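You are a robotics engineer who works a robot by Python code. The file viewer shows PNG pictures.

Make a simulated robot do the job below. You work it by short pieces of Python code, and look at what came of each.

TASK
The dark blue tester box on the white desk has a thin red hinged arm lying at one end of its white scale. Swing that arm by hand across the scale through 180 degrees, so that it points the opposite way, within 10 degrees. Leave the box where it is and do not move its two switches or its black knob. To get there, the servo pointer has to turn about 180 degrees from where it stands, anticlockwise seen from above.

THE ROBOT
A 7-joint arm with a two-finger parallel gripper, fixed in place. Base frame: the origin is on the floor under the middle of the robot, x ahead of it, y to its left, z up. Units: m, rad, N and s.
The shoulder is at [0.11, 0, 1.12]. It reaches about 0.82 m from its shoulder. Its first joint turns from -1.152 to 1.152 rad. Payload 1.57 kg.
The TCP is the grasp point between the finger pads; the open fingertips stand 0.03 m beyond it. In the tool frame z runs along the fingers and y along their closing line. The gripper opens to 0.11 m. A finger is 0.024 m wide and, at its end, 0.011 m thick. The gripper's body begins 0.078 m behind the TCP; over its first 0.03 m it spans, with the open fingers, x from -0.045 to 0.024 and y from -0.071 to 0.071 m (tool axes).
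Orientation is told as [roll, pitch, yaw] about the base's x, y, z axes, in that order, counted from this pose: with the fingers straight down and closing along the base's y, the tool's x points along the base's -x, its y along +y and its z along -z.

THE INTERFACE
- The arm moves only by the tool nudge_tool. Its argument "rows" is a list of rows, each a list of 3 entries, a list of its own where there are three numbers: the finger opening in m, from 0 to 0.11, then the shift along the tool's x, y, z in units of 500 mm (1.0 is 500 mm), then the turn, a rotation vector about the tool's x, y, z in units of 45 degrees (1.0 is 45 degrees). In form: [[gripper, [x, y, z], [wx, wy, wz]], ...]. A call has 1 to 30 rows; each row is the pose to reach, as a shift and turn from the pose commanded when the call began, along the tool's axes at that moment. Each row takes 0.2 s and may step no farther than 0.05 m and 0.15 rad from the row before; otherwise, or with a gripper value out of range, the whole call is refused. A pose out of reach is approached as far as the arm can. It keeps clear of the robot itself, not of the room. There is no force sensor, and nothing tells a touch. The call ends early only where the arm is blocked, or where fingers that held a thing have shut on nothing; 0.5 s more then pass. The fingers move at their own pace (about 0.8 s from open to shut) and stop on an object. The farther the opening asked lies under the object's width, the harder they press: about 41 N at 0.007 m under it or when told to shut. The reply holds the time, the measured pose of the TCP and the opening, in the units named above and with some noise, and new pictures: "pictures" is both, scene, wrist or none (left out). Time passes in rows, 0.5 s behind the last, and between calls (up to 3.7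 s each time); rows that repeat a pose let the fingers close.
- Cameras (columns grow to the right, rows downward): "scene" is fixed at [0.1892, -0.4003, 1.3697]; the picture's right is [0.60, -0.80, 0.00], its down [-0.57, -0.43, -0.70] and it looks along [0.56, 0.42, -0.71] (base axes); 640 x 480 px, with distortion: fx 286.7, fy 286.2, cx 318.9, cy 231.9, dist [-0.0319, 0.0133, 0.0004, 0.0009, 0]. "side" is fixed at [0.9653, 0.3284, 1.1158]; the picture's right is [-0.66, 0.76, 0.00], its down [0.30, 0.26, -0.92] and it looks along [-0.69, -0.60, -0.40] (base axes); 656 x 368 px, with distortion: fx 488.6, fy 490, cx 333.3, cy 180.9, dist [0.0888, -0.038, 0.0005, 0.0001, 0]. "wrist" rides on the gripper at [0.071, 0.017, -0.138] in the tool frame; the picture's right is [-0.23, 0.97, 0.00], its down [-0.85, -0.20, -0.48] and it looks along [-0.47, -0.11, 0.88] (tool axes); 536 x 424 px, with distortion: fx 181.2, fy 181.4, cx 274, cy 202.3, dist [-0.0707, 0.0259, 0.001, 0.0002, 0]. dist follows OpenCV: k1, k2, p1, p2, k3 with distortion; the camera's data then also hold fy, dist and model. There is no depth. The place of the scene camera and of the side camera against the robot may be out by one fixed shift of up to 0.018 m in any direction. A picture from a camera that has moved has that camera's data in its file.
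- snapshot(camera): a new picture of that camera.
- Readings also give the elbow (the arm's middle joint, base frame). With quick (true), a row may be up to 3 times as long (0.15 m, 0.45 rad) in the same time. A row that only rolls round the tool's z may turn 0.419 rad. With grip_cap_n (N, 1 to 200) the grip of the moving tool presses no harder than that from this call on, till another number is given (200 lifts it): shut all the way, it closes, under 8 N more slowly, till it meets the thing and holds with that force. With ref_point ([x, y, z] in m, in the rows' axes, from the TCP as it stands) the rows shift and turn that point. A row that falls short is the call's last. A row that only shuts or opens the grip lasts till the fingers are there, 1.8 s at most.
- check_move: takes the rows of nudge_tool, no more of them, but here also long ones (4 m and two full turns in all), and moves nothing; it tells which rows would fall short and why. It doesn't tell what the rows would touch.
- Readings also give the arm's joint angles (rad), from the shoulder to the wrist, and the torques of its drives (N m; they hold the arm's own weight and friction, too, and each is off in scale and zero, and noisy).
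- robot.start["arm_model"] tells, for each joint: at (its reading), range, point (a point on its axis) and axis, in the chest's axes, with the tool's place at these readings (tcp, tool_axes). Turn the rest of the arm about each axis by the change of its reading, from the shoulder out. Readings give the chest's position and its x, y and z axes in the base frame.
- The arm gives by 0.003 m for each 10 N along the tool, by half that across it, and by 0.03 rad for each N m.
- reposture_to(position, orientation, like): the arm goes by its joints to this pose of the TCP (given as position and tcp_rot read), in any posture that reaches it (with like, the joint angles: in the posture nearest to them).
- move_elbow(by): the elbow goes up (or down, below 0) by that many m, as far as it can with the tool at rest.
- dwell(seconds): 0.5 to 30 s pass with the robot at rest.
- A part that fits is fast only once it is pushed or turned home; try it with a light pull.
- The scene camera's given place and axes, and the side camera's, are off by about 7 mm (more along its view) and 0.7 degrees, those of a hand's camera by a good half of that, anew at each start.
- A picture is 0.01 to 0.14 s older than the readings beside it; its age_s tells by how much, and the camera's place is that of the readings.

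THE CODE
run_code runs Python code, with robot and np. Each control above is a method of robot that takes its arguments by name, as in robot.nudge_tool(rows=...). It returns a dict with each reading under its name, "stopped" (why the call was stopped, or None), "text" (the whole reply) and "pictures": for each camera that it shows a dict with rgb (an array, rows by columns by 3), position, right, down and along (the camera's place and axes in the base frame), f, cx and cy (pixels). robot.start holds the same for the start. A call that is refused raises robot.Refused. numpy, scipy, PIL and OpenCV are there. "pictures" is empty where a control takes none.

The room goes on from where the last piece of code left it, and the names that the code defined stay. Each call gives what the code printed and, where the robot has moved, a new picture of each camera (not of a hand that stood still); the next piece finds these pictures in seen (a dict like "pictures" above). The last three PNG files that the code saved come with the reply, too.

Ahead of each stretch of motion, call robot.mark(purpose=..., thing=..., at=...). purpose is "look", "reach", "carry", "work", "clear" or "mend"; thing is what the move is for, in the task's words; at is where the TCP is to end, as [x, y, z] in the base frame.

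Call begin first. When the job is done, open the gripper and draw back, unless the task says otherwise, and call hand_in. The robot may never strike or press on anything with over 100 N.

Request:
begin()

```text
The code runs in /workdir/runs/start0.
t: 0.0
position: [0.429, -0.0985, 0.978]
tcp_rot: [0.001, -0.001, -0.001]
finger_gap: 0.1102
joint angles: [0.161, 0.476, -0.003, 2.105, 0.002, 0.56, -0.164]
joint torques: [-0.02, -11.58, -0.76, -3.2, -0.21, -0.05, 0.03]
elbow: [0.2858, -0.027, 1.4073]
chest position: [0.1106, -0.001, 1.1201]
chest axes: [[1.0, -0.0002, 0.0], [0.0002, 1.0, 0.0], [0.0, 0.0, 1.0]]
at 0 s; pictures: scene, wrist, side
```

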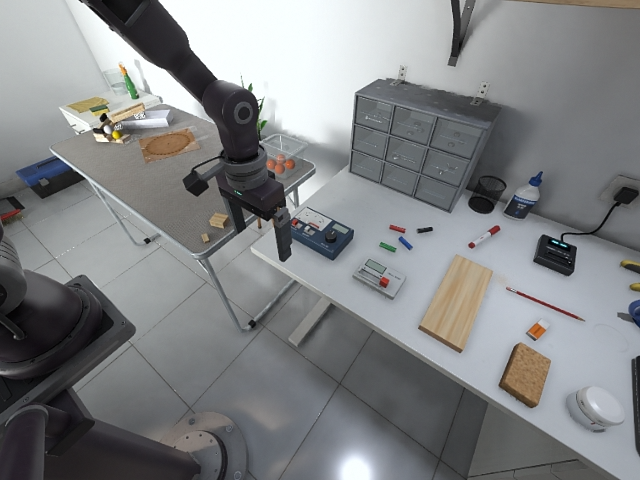

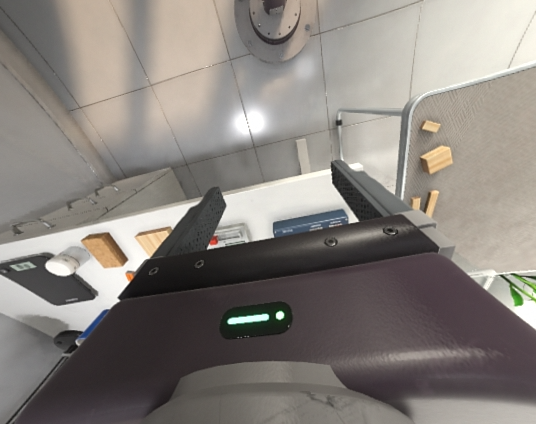

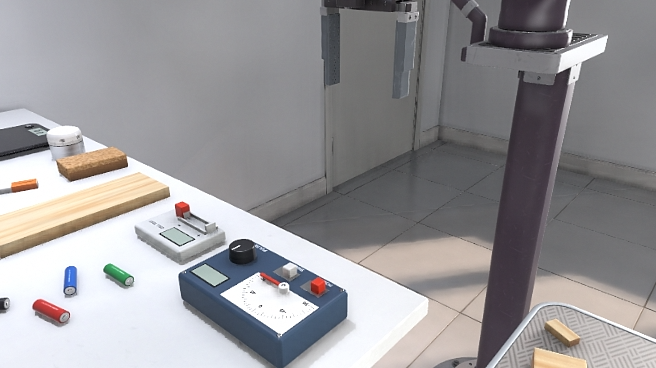

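```python
from PIL import Image
import cv2
S=robot.start
print(S.keys())
print(S['text'])
print(S['arm_model'])
for k,p in S['pictures'].items():
    print(k,{a:b for a,b in p.items() if a!='rgb'})
def crop(p,box,sc,name):
    im=Image.fromarray(np.asarray(p['rgb'] if isinstance(p,dict) else p).astype(np.uint8)).crop(box)
    im=im.resize((im.width*sc,im.height*sc),Image.BICUBIC); im.save(name)
crop(S['pictures']['side'],(170,225,360,368),6,'a.png')
crop(S['pictures']['scene'],(270,190,370,270),10,'b.png')
```

```text
dict_keys(['stopped', 'text', 't', 'position', 'tcp_rot', 'finger_gap', 'joint angles', 'joint torques', 'elbow', 'chest position', 'chest axes', 'pictures', 'arm_model'])
t: 0.0
position: [0.429, -0.0985, 0.978]
tcp_rot: [0.001, -0.001, -0.001]
finger_gap: 0.1102
joint angles: [0.161, 0.476, -0.003, 2.105, 0.002, 0.56, -0.164]
joint torques: [-0.02, -11.58, -0.76, -3.2, -0.21, -0.05, 0.03]
elbow: [0.2858, -0.027, 1.4073]
chest position: [0.1106, -0.001, 1.1201]
chest axes: [[1.0, -0.0002, 0.0], [0.0002, 1.0, 0.0], [0.0, 0.0, 1.0]]
{'at': [0.16005, 0.47578, -0.00279, 2.10469, 0.00244, 0.56077, -0.16458], 'range': [[-1.11701, 1.11701], [-1.46608, 2.05949], [-2.56563, 2.56563], [0.03491, 2.56563], [-2.86234, 2.86234], [-2.00713, 2.00713], [-3.00197, 3.00197]], 'point': [[0.0, 0.0, -0.114], [0.0, 0.0, 0.0], [0.0456, -0.0074, 0.0897], [0.1757, -0.0285, 0.2867], [0.2392, -0.0389, 0.235], [0.3185, -0.0991, 0.0948], [0.3185, -0.0991, 0.0308]], 'axis': [[0.0, 0.0, -1.0], [0.1594, 0.9872, 0.0], [0.4522, -0.073, 0.8889], [0.1619, 0.9868, -0.0013], [0.5248, -0.0872, -0.8467], [0.164, 0.9865, 0.0], [0.0002, 0.0, -1.0]], 'slides': [False, False, False, False, False, False, False], 'tcp': [0.3185, -0.0991, -0.1422], 'tool_axes': [[-1.0, 0.0001, -0.0002], [0.0001, 1.0, 0.0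], [0.0002, 0.0, -1.0]]}
scene {'position': array([ 0.1892, -0.4003,  1.3697]), 'right': array([ 0.6019, -0.7985,  0.    ]), 'down': array([-0.5692, -0.4291, -0.7014]), 'along': array([ 0.5601,  0.4222, -0.7128]), 'f': 286.7, 'cx': 318.9, 'cy': 231.9, 'fy': 286.2, 'dist': array([-0.0319,  0.0133,  0.0004,  0.0009,  0.    ]), 'model': 'radial', 'age_s': 0.02}
wrist {'position': array([ 0.3568, -0.0822,  1.1172]), 'right': array([2.261e-01, 9.741e-01, 1.000e-04]), 'down': array([ 0.8556, -0.1985,  0.4781]), 'along': array([ 0.4657, -0.108 , -0.8783]), 'f': 181.2, 'cx': 274.0, 'cy': 202.3, 'fy': 181.4, 'dist': array([-0.0707,  0.0259,  0.001 ,  0.0002,  0.    ]), 'model': 'radial', 'age_s': 0.025}
side {'position': array([0.9653, 0.3284, 1.1158]), 'right': array([-0.6552,  0.7554,  0.    ]), 'down': array([ 0.3006,  0.2607, -0.9175]), 'along': array([-0.6931, -0.6011, -0.3978]), 'f': 488.6, 'cx': 333.3, 'cy': 180.9, 'fy': 490.0, 'dist': array([ 0.0888, -0.038 ,  0.0005,  0.0001,  0.    ]), 'model': 'radial', 'age_s': 0.053}
at 0 s; pictures: a.png, b.png
```

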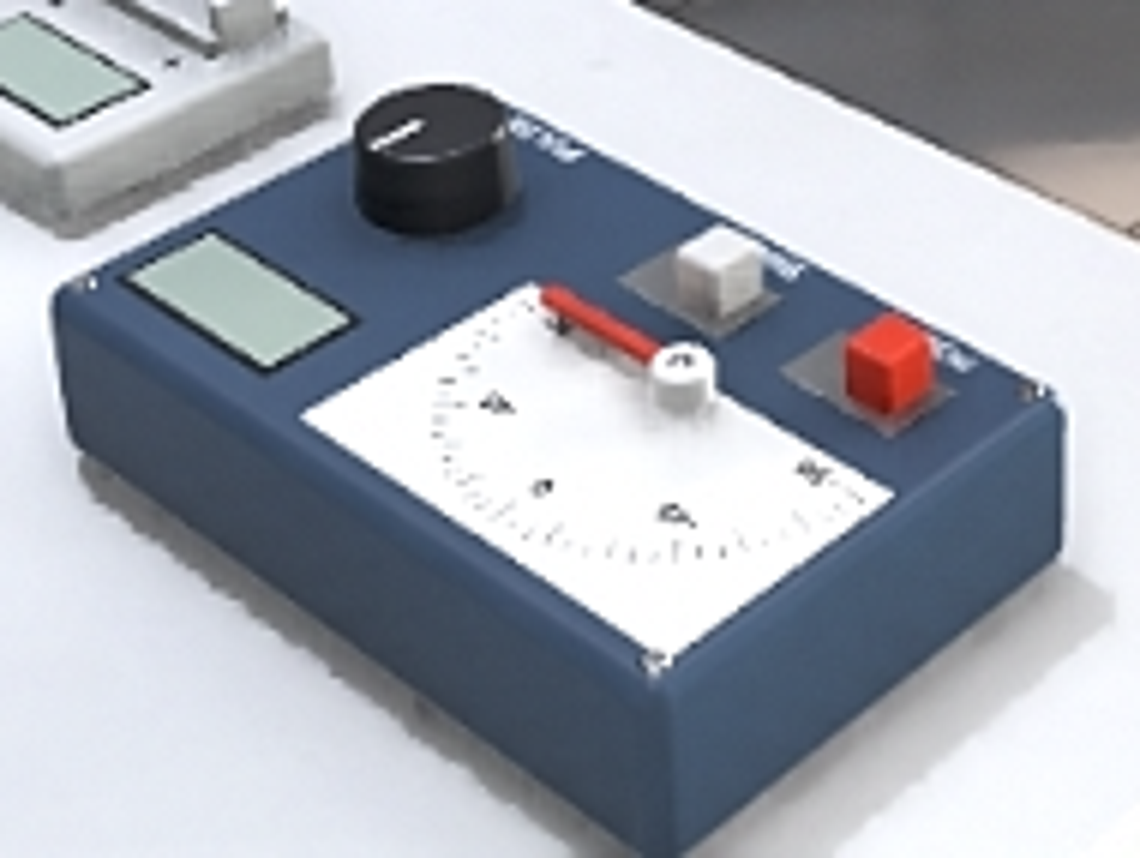

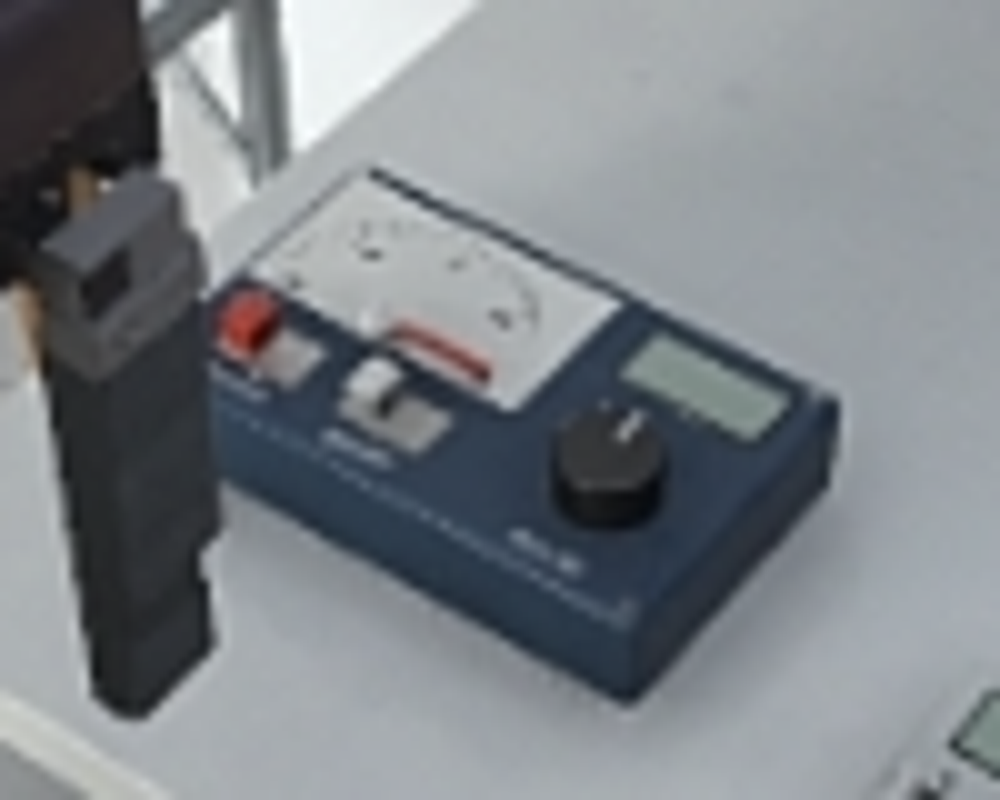

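```python
from scipy.spatial.transform import Rotation as Rot
from scipy.optimize import least_squares
def avg(cam,n=8):
    ims=[]
    for i in range(n):
        r=robot.snapshot(camera=cam); p=r['pictures'][cam]; ims.append(p['rgb'].astype(float))
    p=dict(p); p['rgb']=np.mean(ims,0); return p
def KD(p): return np.array([[p['f'],0,p['cx']],[0,p['fy'],p['cy']],[0,0,1.]]),np.array(p['dist'],float)
def RC(p):
    R=np.array([p['right'],p['down'],p['along']],float); u,s,vt=np.linalg.svd(R); return u@vt
def ray(p,uv):
    K,D=KD(p); x=cv2.undistortPoints(np.array([[uv]],float),K,D)[0,0]
    d=RC(p).T@np.array([x[0],x[1],1]); return np.array(p['position'],float),d/np.linalg.norm(d)
def proj(p,X):
    K,D=KD(p); X=np.atleast_2d(np.array(X,float)); Xc=(X-p['position'])@RC(p).T
    return cv2.projectPoints(Xc,np.zeros(3),np.zeros(3),K,D)[0][:,0]
def onz(p,uv,z):
    o,d=ray(p,uv); return o+d*(z-o[2])/d[2]
def tri(obs):
    A=np.zeros((3,3));b=np.zeros(3);rs=[]
    for p,uv in obs:
        o,d=ray(p,uv);M=np.eye(3)-np.outer(d,d);A+=M;b+=M@o;rs.append((o,M))
    X=np.linalg.solve(A,b); return X,[np.linalg.norm(M@(X-o)) for o,M in rs]
sc0=avg('scene'); sd0=avg('side'); wr0=avg('wrist')
crop(sd0,(170,225,360,368),6,'a.png')
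crop(sc0,(270,190,370,270),10,'b.png')
crop(wr0,(180,140,400,270),5,'c.png')
def sdp(x,y): return (170+(x)/6-0.5,225+(y)/6-0.5)
def scp(x,y): return (270+(x)/10-0.5,190+(y)/10-0.5)
P={'hub':((682,362),(372,314)),'tip':((548,295),(490,372)),'knob':((433,122),(610,445)),'red':((889,338),(248,312)),'white':((720,248),(372,375)),
'sA':((300,415),(620,303)),'sB':((533,283),(510,410)),'sC':((895,492),(250,272)),'sD':((665,668),(365,175)),
'l1':((130,278),(790,400)),'l2':((210,234),(750,440)),'l3':((352,319),(622,372)),'l4':((268,368),(662,335))}
np.set_printoptions(precision=4,suppress=True)
for k,(a,b) in P.items():
    print(k,*tri([(sd0,sdp(*a)),(sc0,scp(*b))]))
```

```text
hub [ 0.658  -0.0067  0.7952] [np.float64(0.00355801562146193), np.float64(0.003558015621462009)]
tip [ 0.6593 -0.0459  0.7931] [np.float64(0.001151822841486016), np.float64(0.0011518228414860525)]
knob [ 0.6457 -0.0965  0.8053] [np.float64(0.0004510020218210997), np.float64(0.0004510020218209772)]
red [0.6325 0.0202 0.7994] [np.float64(0.0024992158580216073), np.float64(0.002499215858021523)]
white [ 0.6332 -0.0245  0.7997] [np.float64(0.0017770235108954513), np.float64(0.0017770235108953269)]
sA [ 0.7096 -0.0563  0.7887] [np.float64(0.001211880229242827), np.float64(0.0012118802292426629)]
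sB [ 0.6541 -0.0568  0.7883] [np.float64(0.001024332742543385), np.float64(0.0010243327425433972)]
sC [0.6544 0.0403 0.788 ] [np.float64(0.0015172677730671586), np.float64(0.0015172677730673288)]
sD [0.7109 0.0415 0.7873] [np.float64(0.001461031953773544), np.float64(0.0014610319537733448)]
l1 [ 0.7047 -0.1182  0.7888] [np.float64(0.0001995166694377238), np.float64(0.00019951666943773783)]
l2 [ 0.6851 -0.1184  0.7888] [np.float64(0.001048104587828503), np.float64(0.001048104587828446)]
l3 [ 0.6853 -0.0735  0.7889] [np.float64(0.0006562949303775653), np.float64(0.0006562949303777625)]
l4 [ 0.7051 -0.0735  0.7886] [np.float64(0.00030735987606798524), np.float64(0.00030735987606801663)]
at 0 s; pictures: a.png, b.png, c.png
```

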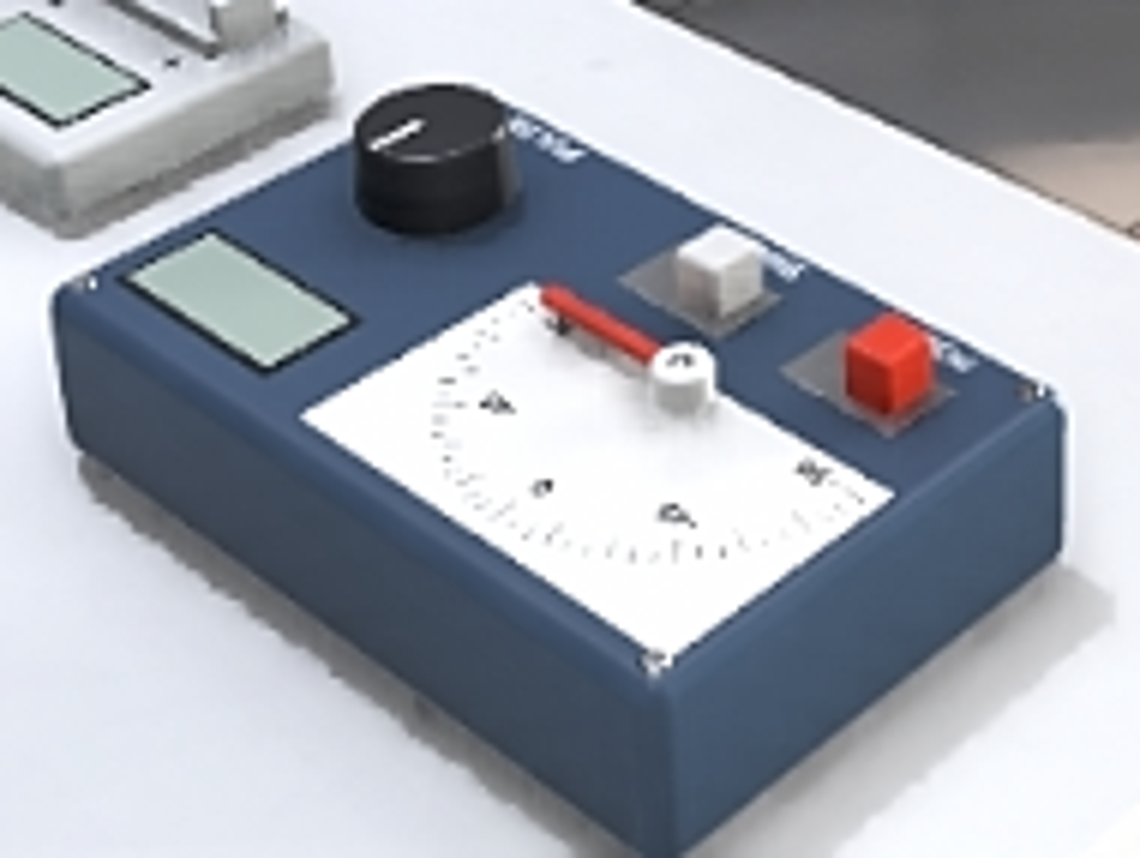

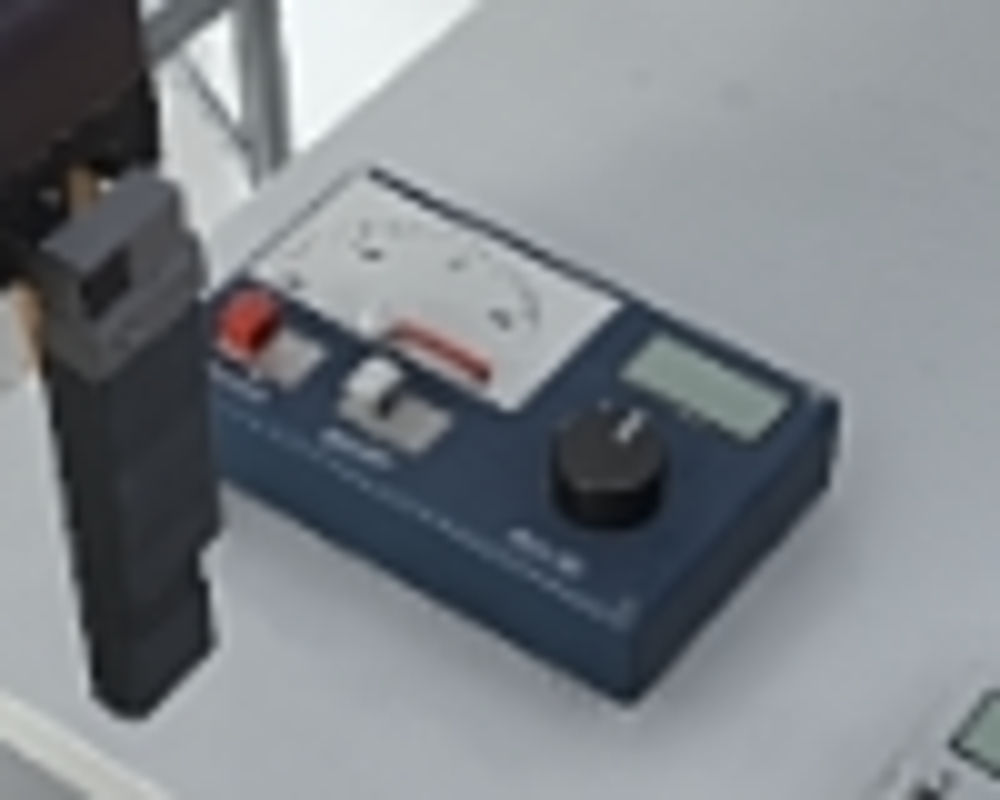

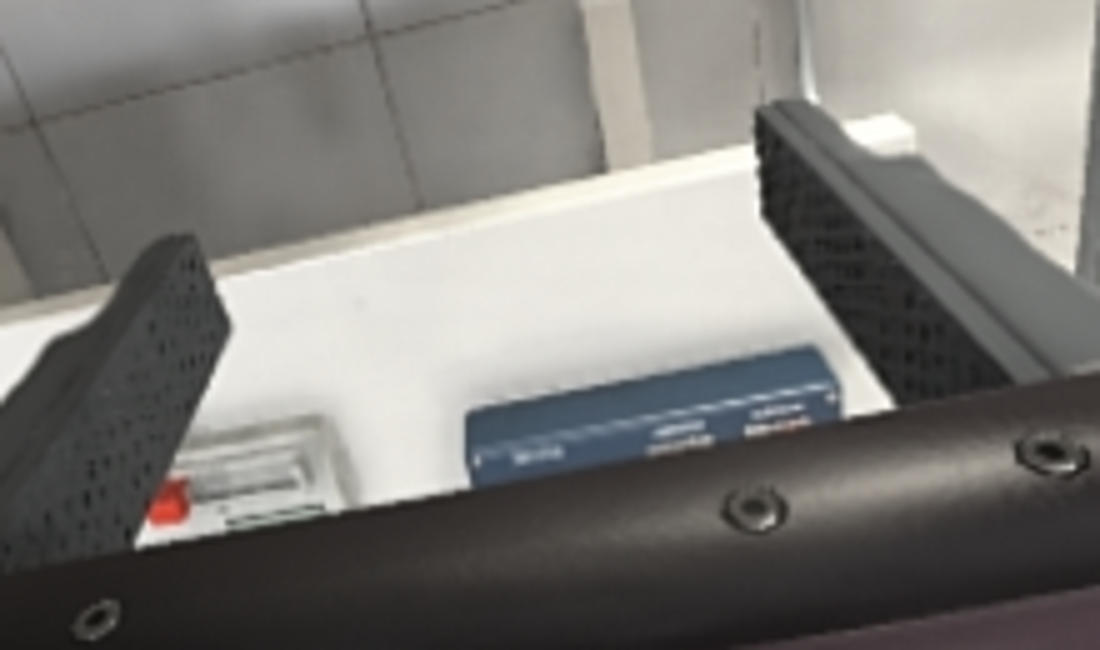

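```python
from PIL import ImageDraw
R0=np.diag([-1.,1,-1])
def Rtool(rpy): return Rot.from_euler('xyz',rpy).as_matrix()@R0
def fingers(pos,rpy,gap):
    R=Rtool(rpy);out=[]
    for s in(-1,1):
        q=[[x,s*(gap/2+t),0.03] for x,t in[(-.012,0),(.012,0),(.012,.011),(-.012,.011),(-.012,0)]]
        out.append(np.array(q)@R.T+pos)
    return out
def over(p,box,sc,name,polys=[],pts=[]):
    im=Image.fromarray(np.clip(p['rgb'],0,255).astype(np.uint8)).crop(box)
    im=im.resize((im.width*sc,im.height*sc),Image.BICUBIC); d=ImageDraw.Draw(im)
    f=lambda X:[tuple(v) for v in (proj(p,X)+0.5-np.array(box[:2]))*sc]
    for q in polys: d.line(f(q),fill=(0,255,0),width=1)
    for q in pts:
        x,y=f(q)[0]; d.ellipse([x-3,y-3,x+3,y+3],outline=(255,0,255))
    im.save(name)
F=fingers(np.array(S['position']),S['tcp_rot'],0.11)
over(sd0,(305,0,435,115),8,'a.png',F)
over(sc0,(205,170,305,275),9,'b.png',F)
over(wr0,(180,140,400,270),5,'c.png',F)
```

```text
at 0 s; pictures: a.png, b.png, c.png
```

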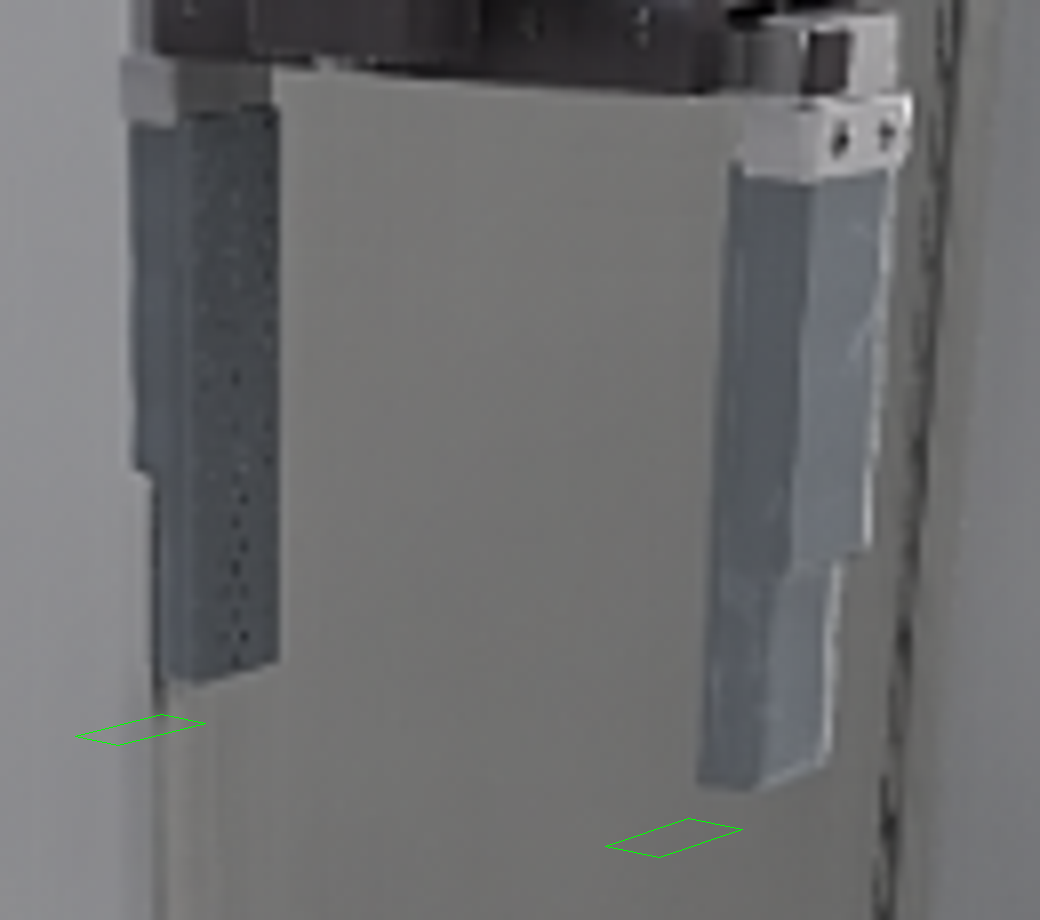

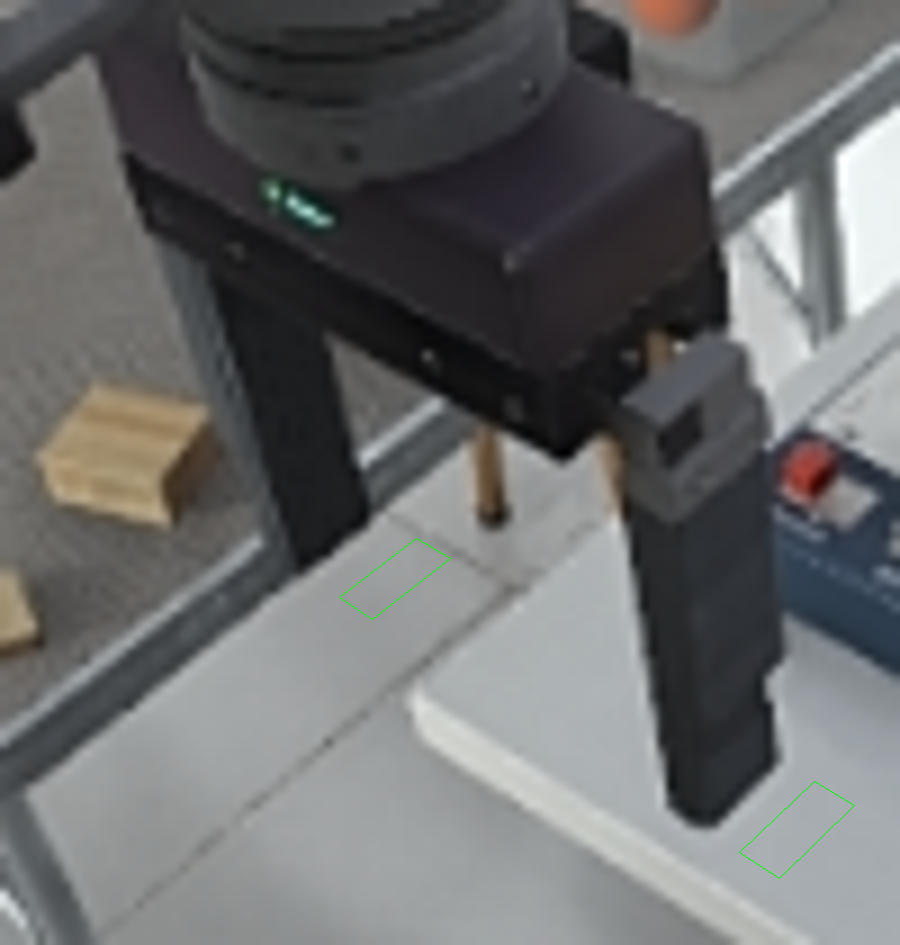

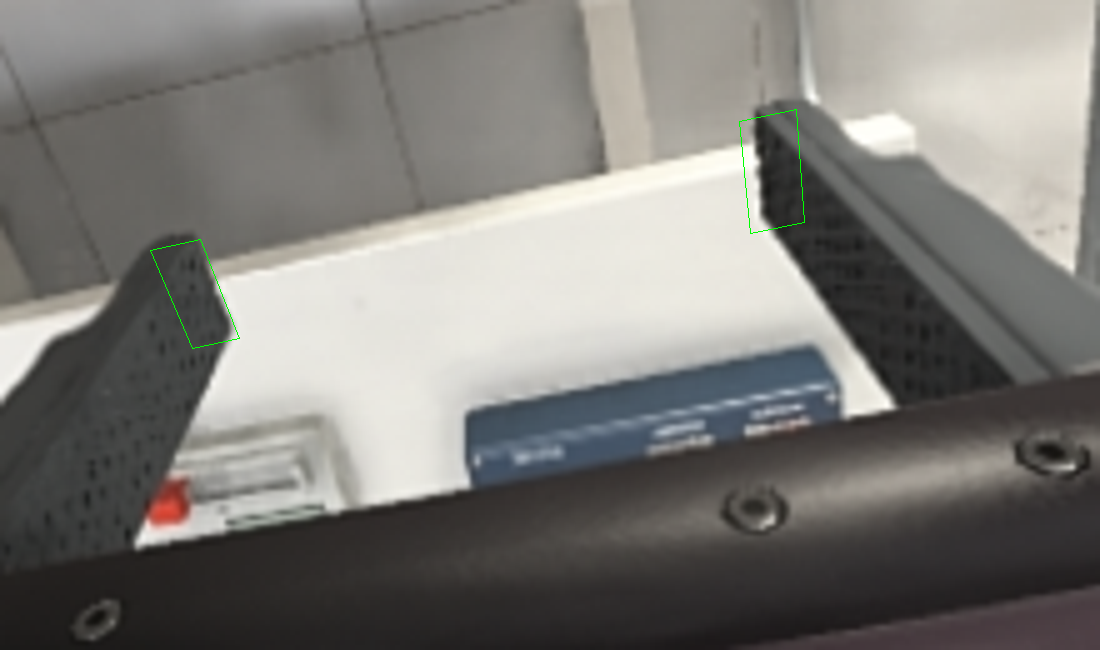

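```python
def uv(box,sc,x,y): return (box[0]+x/sc-0.5,box[1]+y/sc-0.5)
p0=np.array([0.4287,-0.0989,0.978])
fo=[(sd0,uv((305,0),8,197,688),[.012,-.055]),(sd0,uv((305,0),8,279,663),[-.012,-.055]),(sd0,uv((305,0),8,697,783),[.012,.055]),(sd0,uv((305,0),8,752,793),[.012,.066]),(sd0,uv((305,0),8,830,764),[-.012,.066]),
(sc0,uv((205,170),9,670,810),[-.012,-.055]),(sc0,uv((205,170),9,708,832),[-.012,-.066]),(sc0,uv((205,170),9,780,762),[.012,-.066]),(sc0,uv((205,170),9,298,574),[-.012,.055]),(sc0,uv((205,170),9,372,519),[.012,.055])]
def res(s): return np.concatenate([proj(p,p0+[q[0],q[1],-.03]+s)[0]-u for p,u,q in fo])
r=least_squares(res,np.zeros(3));print(r.x,r.fun)
sh=r.x
print('hub',np.array([.659,-.008,.788])-sh)
# helpers
cmd_p=p0.copy(); cmd_R=Rtool([0,0,0])
def mkrows(poses):
    return [[float(g),(cmd_R.T@(np.array(p)-cmd_p)/0.5).tolist(),(Rot.from_matrix(cmd_R.T@R).as_rotvec()/(np.pi/4)).tolist()] for g,p,R in poses]
H=np.array([.659,-.008,.788])-sh
def pusher(th,r,t,z):
    e=np.array([np.cos(th),np.sin(th),0]);n=np.array([-np.sin(th),np.cos(th),0])
    return H+r*e+t*n+[0,0,z+0.03],Rtool([0,0,th])
ps=[(0,*pusher(-np.pi/2,.042,-.018,.06))]+[(0,*pusher(np.radians(a),.042,-.014,.002)) for a in range(-90,91,30)]
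print(ps[0][1]); print(robot.check_move(rows=mkrows(ps))['text'])
```

```text
[-0.0066  0.0132  0.0116] [-0.1889 -0.2572  0.235   0.1689 -0.078  -0.1503  0.0356 -0.0792  0.438
  0.1695 -0.5325 -0.1136 -0.2913  0.2798  0.3434 -0.0058  0.2805  0.2934
  0.929  -0.2956]
hub [ 0.6656 -0.0212  0.7764]
[ 0.6476 -0.0632  0.8664]
would fall short: row 5, 6, 7 (row 5: the arm is stretched; short by 0.021 m and 0.454 rad; another posture of the arm reaches the last pose)
at 0 s; pictures: scene, wrist, side
```

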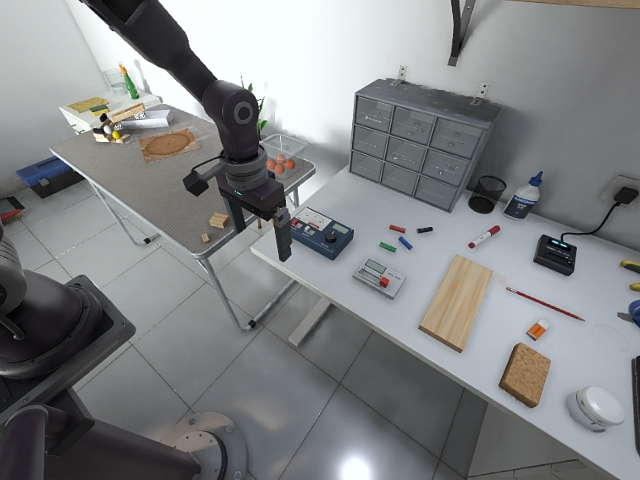

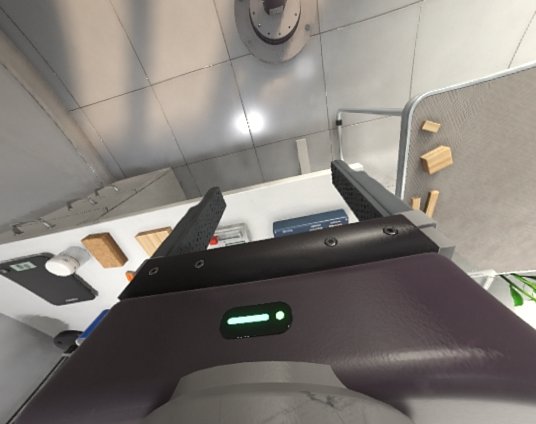

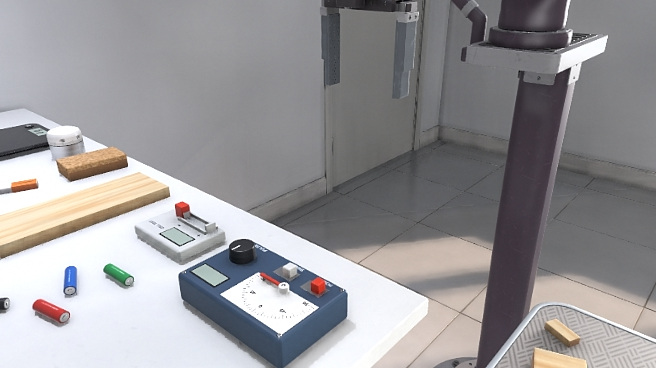

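```python
from scipy.spatial.transform import Slerp
log=[]
def go(poses,**kw):
    global cmd_p,cmd_R
    r=robot.nudge_tool(rows=mkrows(poses),**kw)
    cmd_p=np.array(poses[-1][1],float);cmd_R=poses[-1][2]
    print(r['text'],r['stopped']);log.append(r);return r
def ease(n,a=0.25):
    t=np.arange(1,n+1)/n;v=1/(1-a)
    return np.where(t<a,v*t*t/(2*a),np.where(t>1-a,1-v*(1-t)**2/(2*a),v*(t-a/2)))
def line(p,R,n,g0=0,g1=0):
    sl=Slerp([0,1],Rot.from_matrix([cmd_R,R]))
    return [(g0+(g1-g0)*min(1,1.4*s),cmd_p+(np.array(p)-cmd_p)*s,sl(min(s,1)).as_matrix()) for s in ease(n)]
p1,R1=pusher(-np.pi/2,.042,-.018,.05)
path=line(p1,R1,15,0.11,0.0)
c=robot.check_move(rows=mkrows(path));print(c['text'])
robot.mark(purpose='reach',thing='thin red hinged arm',at=p1.tolist())
r1=go(path)
sc1=avg('scene'); sd1=avg('side'); wr1=avg('wrist')
crop(sd1,(170,180,360,368),5,'a.png')
crop(sc1,(270,170,370,270),9,'b.png')
crop(wr1,(200,100,380,270),6,'c.png')
```

```text
every row is in reach
t: 3.5
position: [0.6477, -0.063, 0.8544]
tcp_rot: [-0.003, -0.006, -1.575]
finger_gap: 0.0002
joint angles: [-0.077, 1.262, -0.293, 0.897, 0.323, 1.023, 1.386]
joint torques: [-0.33, -20.03, -1.81, -3.72, -0.36, -0.11, -0.01]
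elbow: [0.436, 0.0203, 1.1971]
joints allow a turn about the tool's z of: [1.745, -5.061]
chest position: [0.1106, -0.001, 1.1201]
chest axes: [[1.0, 0.0, 0.0], [0.0, 1.0, 0.0], [0.0, 0.0, 1.0]] None
at 3 s; pictures: scene, wrist, side, a.png, b.png, c.png
```

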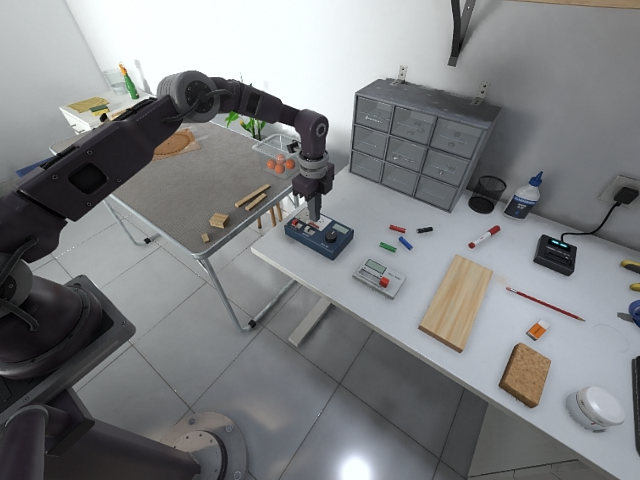

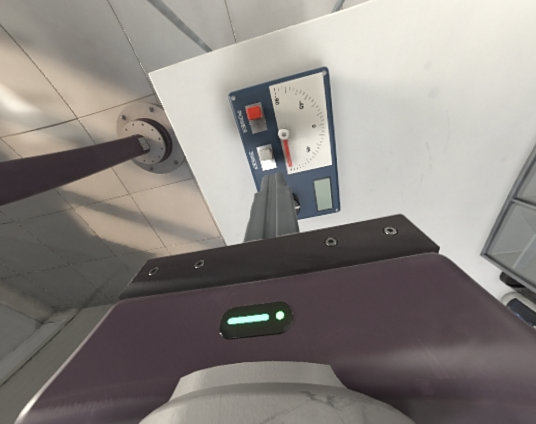

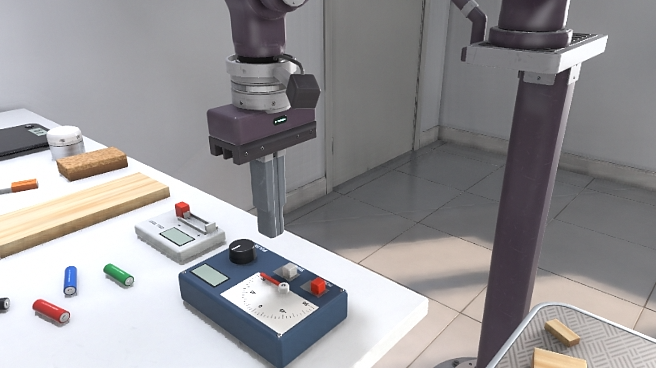

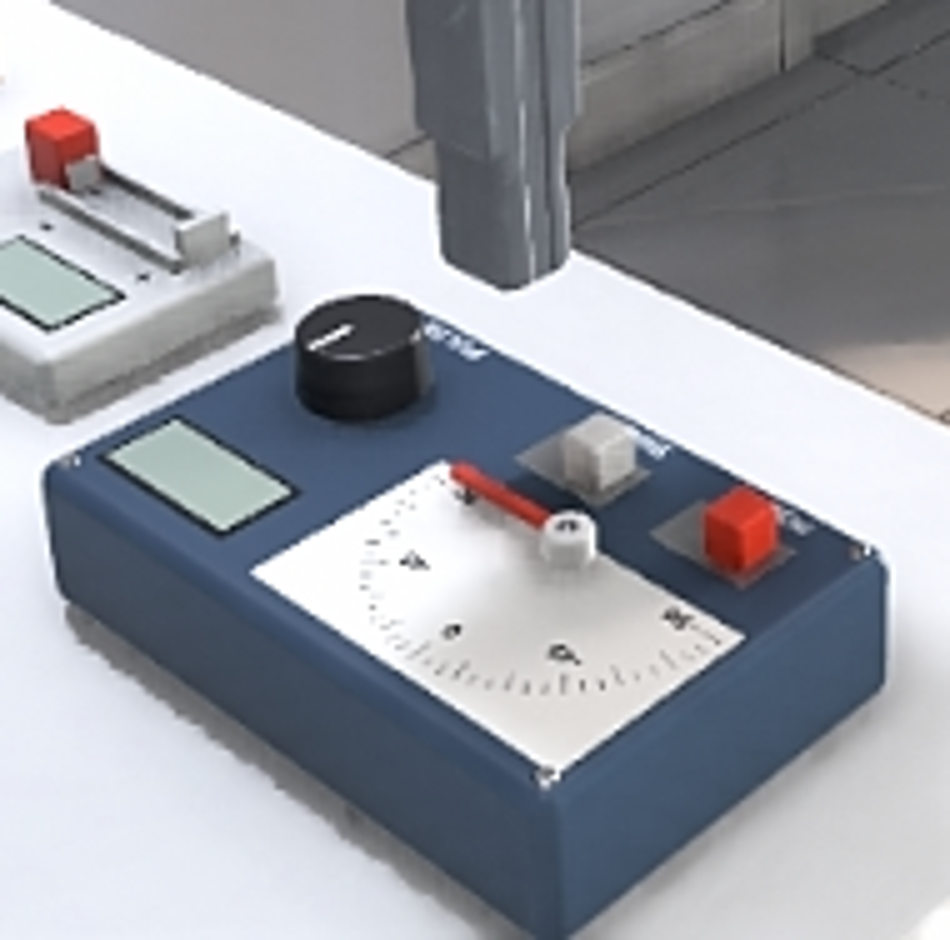

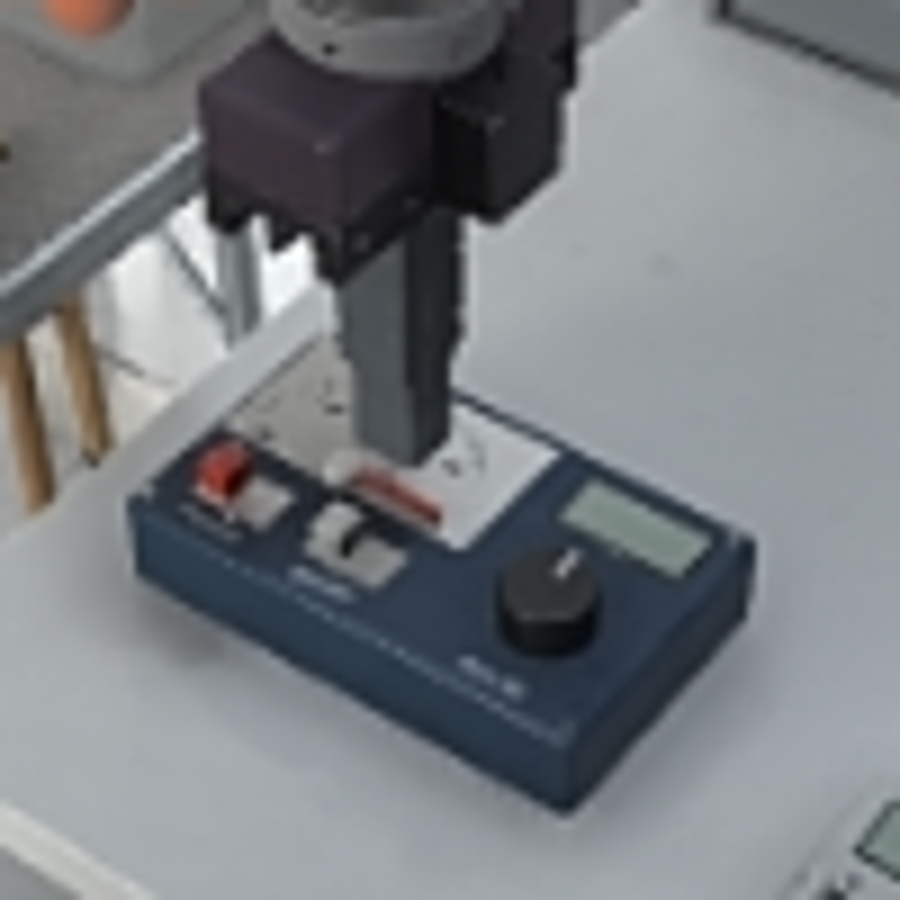

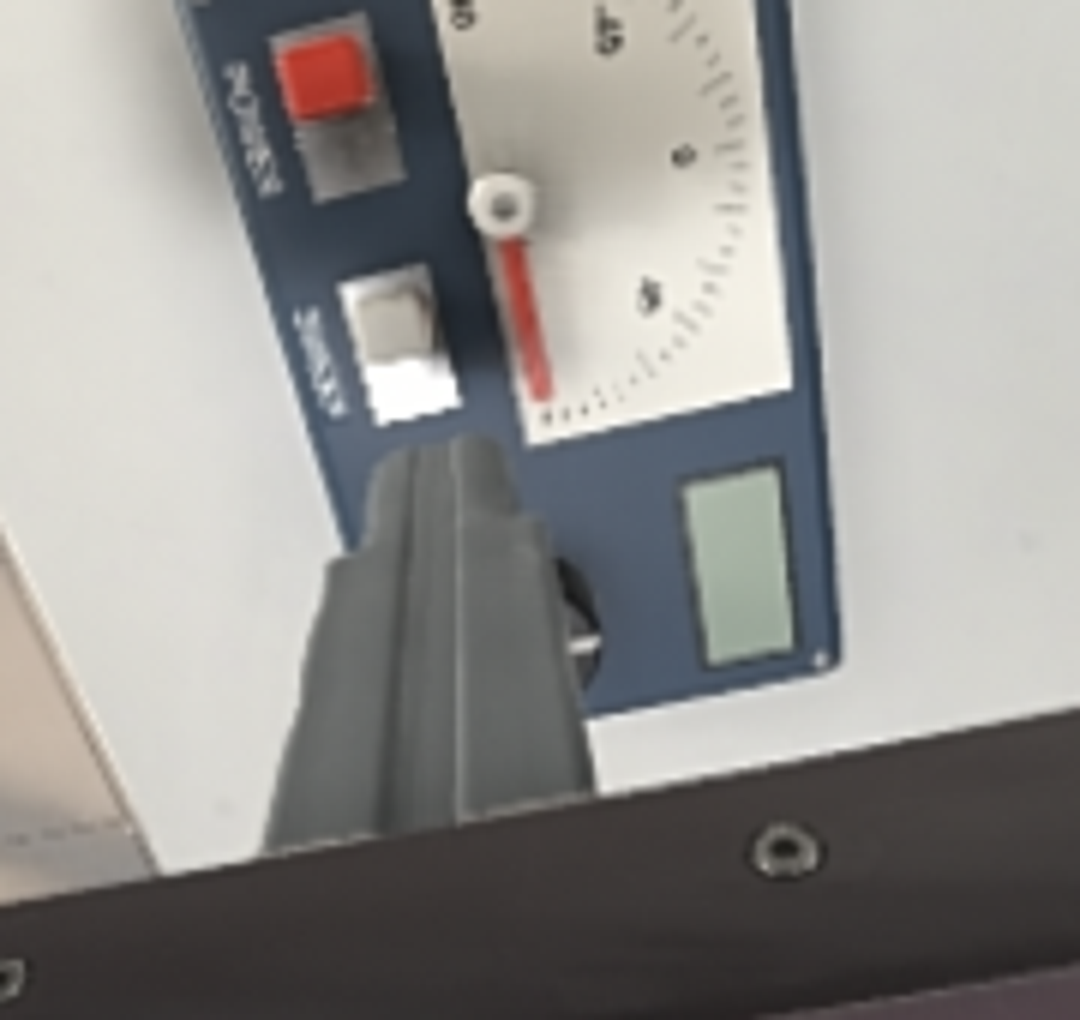

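```python
def avgpose(n=10):
    rs=[robot.snapshot(camera='wrist') for i in range(n)]
    return rs
rs=avgpose(); print(rs[0]['text']); 
print(np.array([r['pictures']['wrist']['position'] for r in rs]))
def shifted(p): q=dict(p);q['position']=p['position']-sh;return q
F1=fingers(np.array(r1['position']),r1['tcp_rot'],0.0)
over(shifted(sd1),(235,195,325,305),10,'a.png',F1)
over(shifted(sc1),(280,195,360,265),13,'b.png',F1)
over(wr1,(220,60,350,220),7,'c.png',F1)
```

```text
taken
[[0.6659 0.0096 0.9937]
 [0.6659 0.0096 0.9937]
 [0.6659 0.0096 0.9937]
 [0.6659 0.0096 0.9937]
 [0.6659 0.0096 0.9937]
 [0.6659 0.0096 0.9937]
 [0.6659 0.0096 0.9937]
 [0.6659 0.0096 0.9937]
 [0.6659 0.0096 0.9937]
 [0.6659 0.0096 0.9937]]
at 3 s; pictures: a.png, b.png, c.png
```

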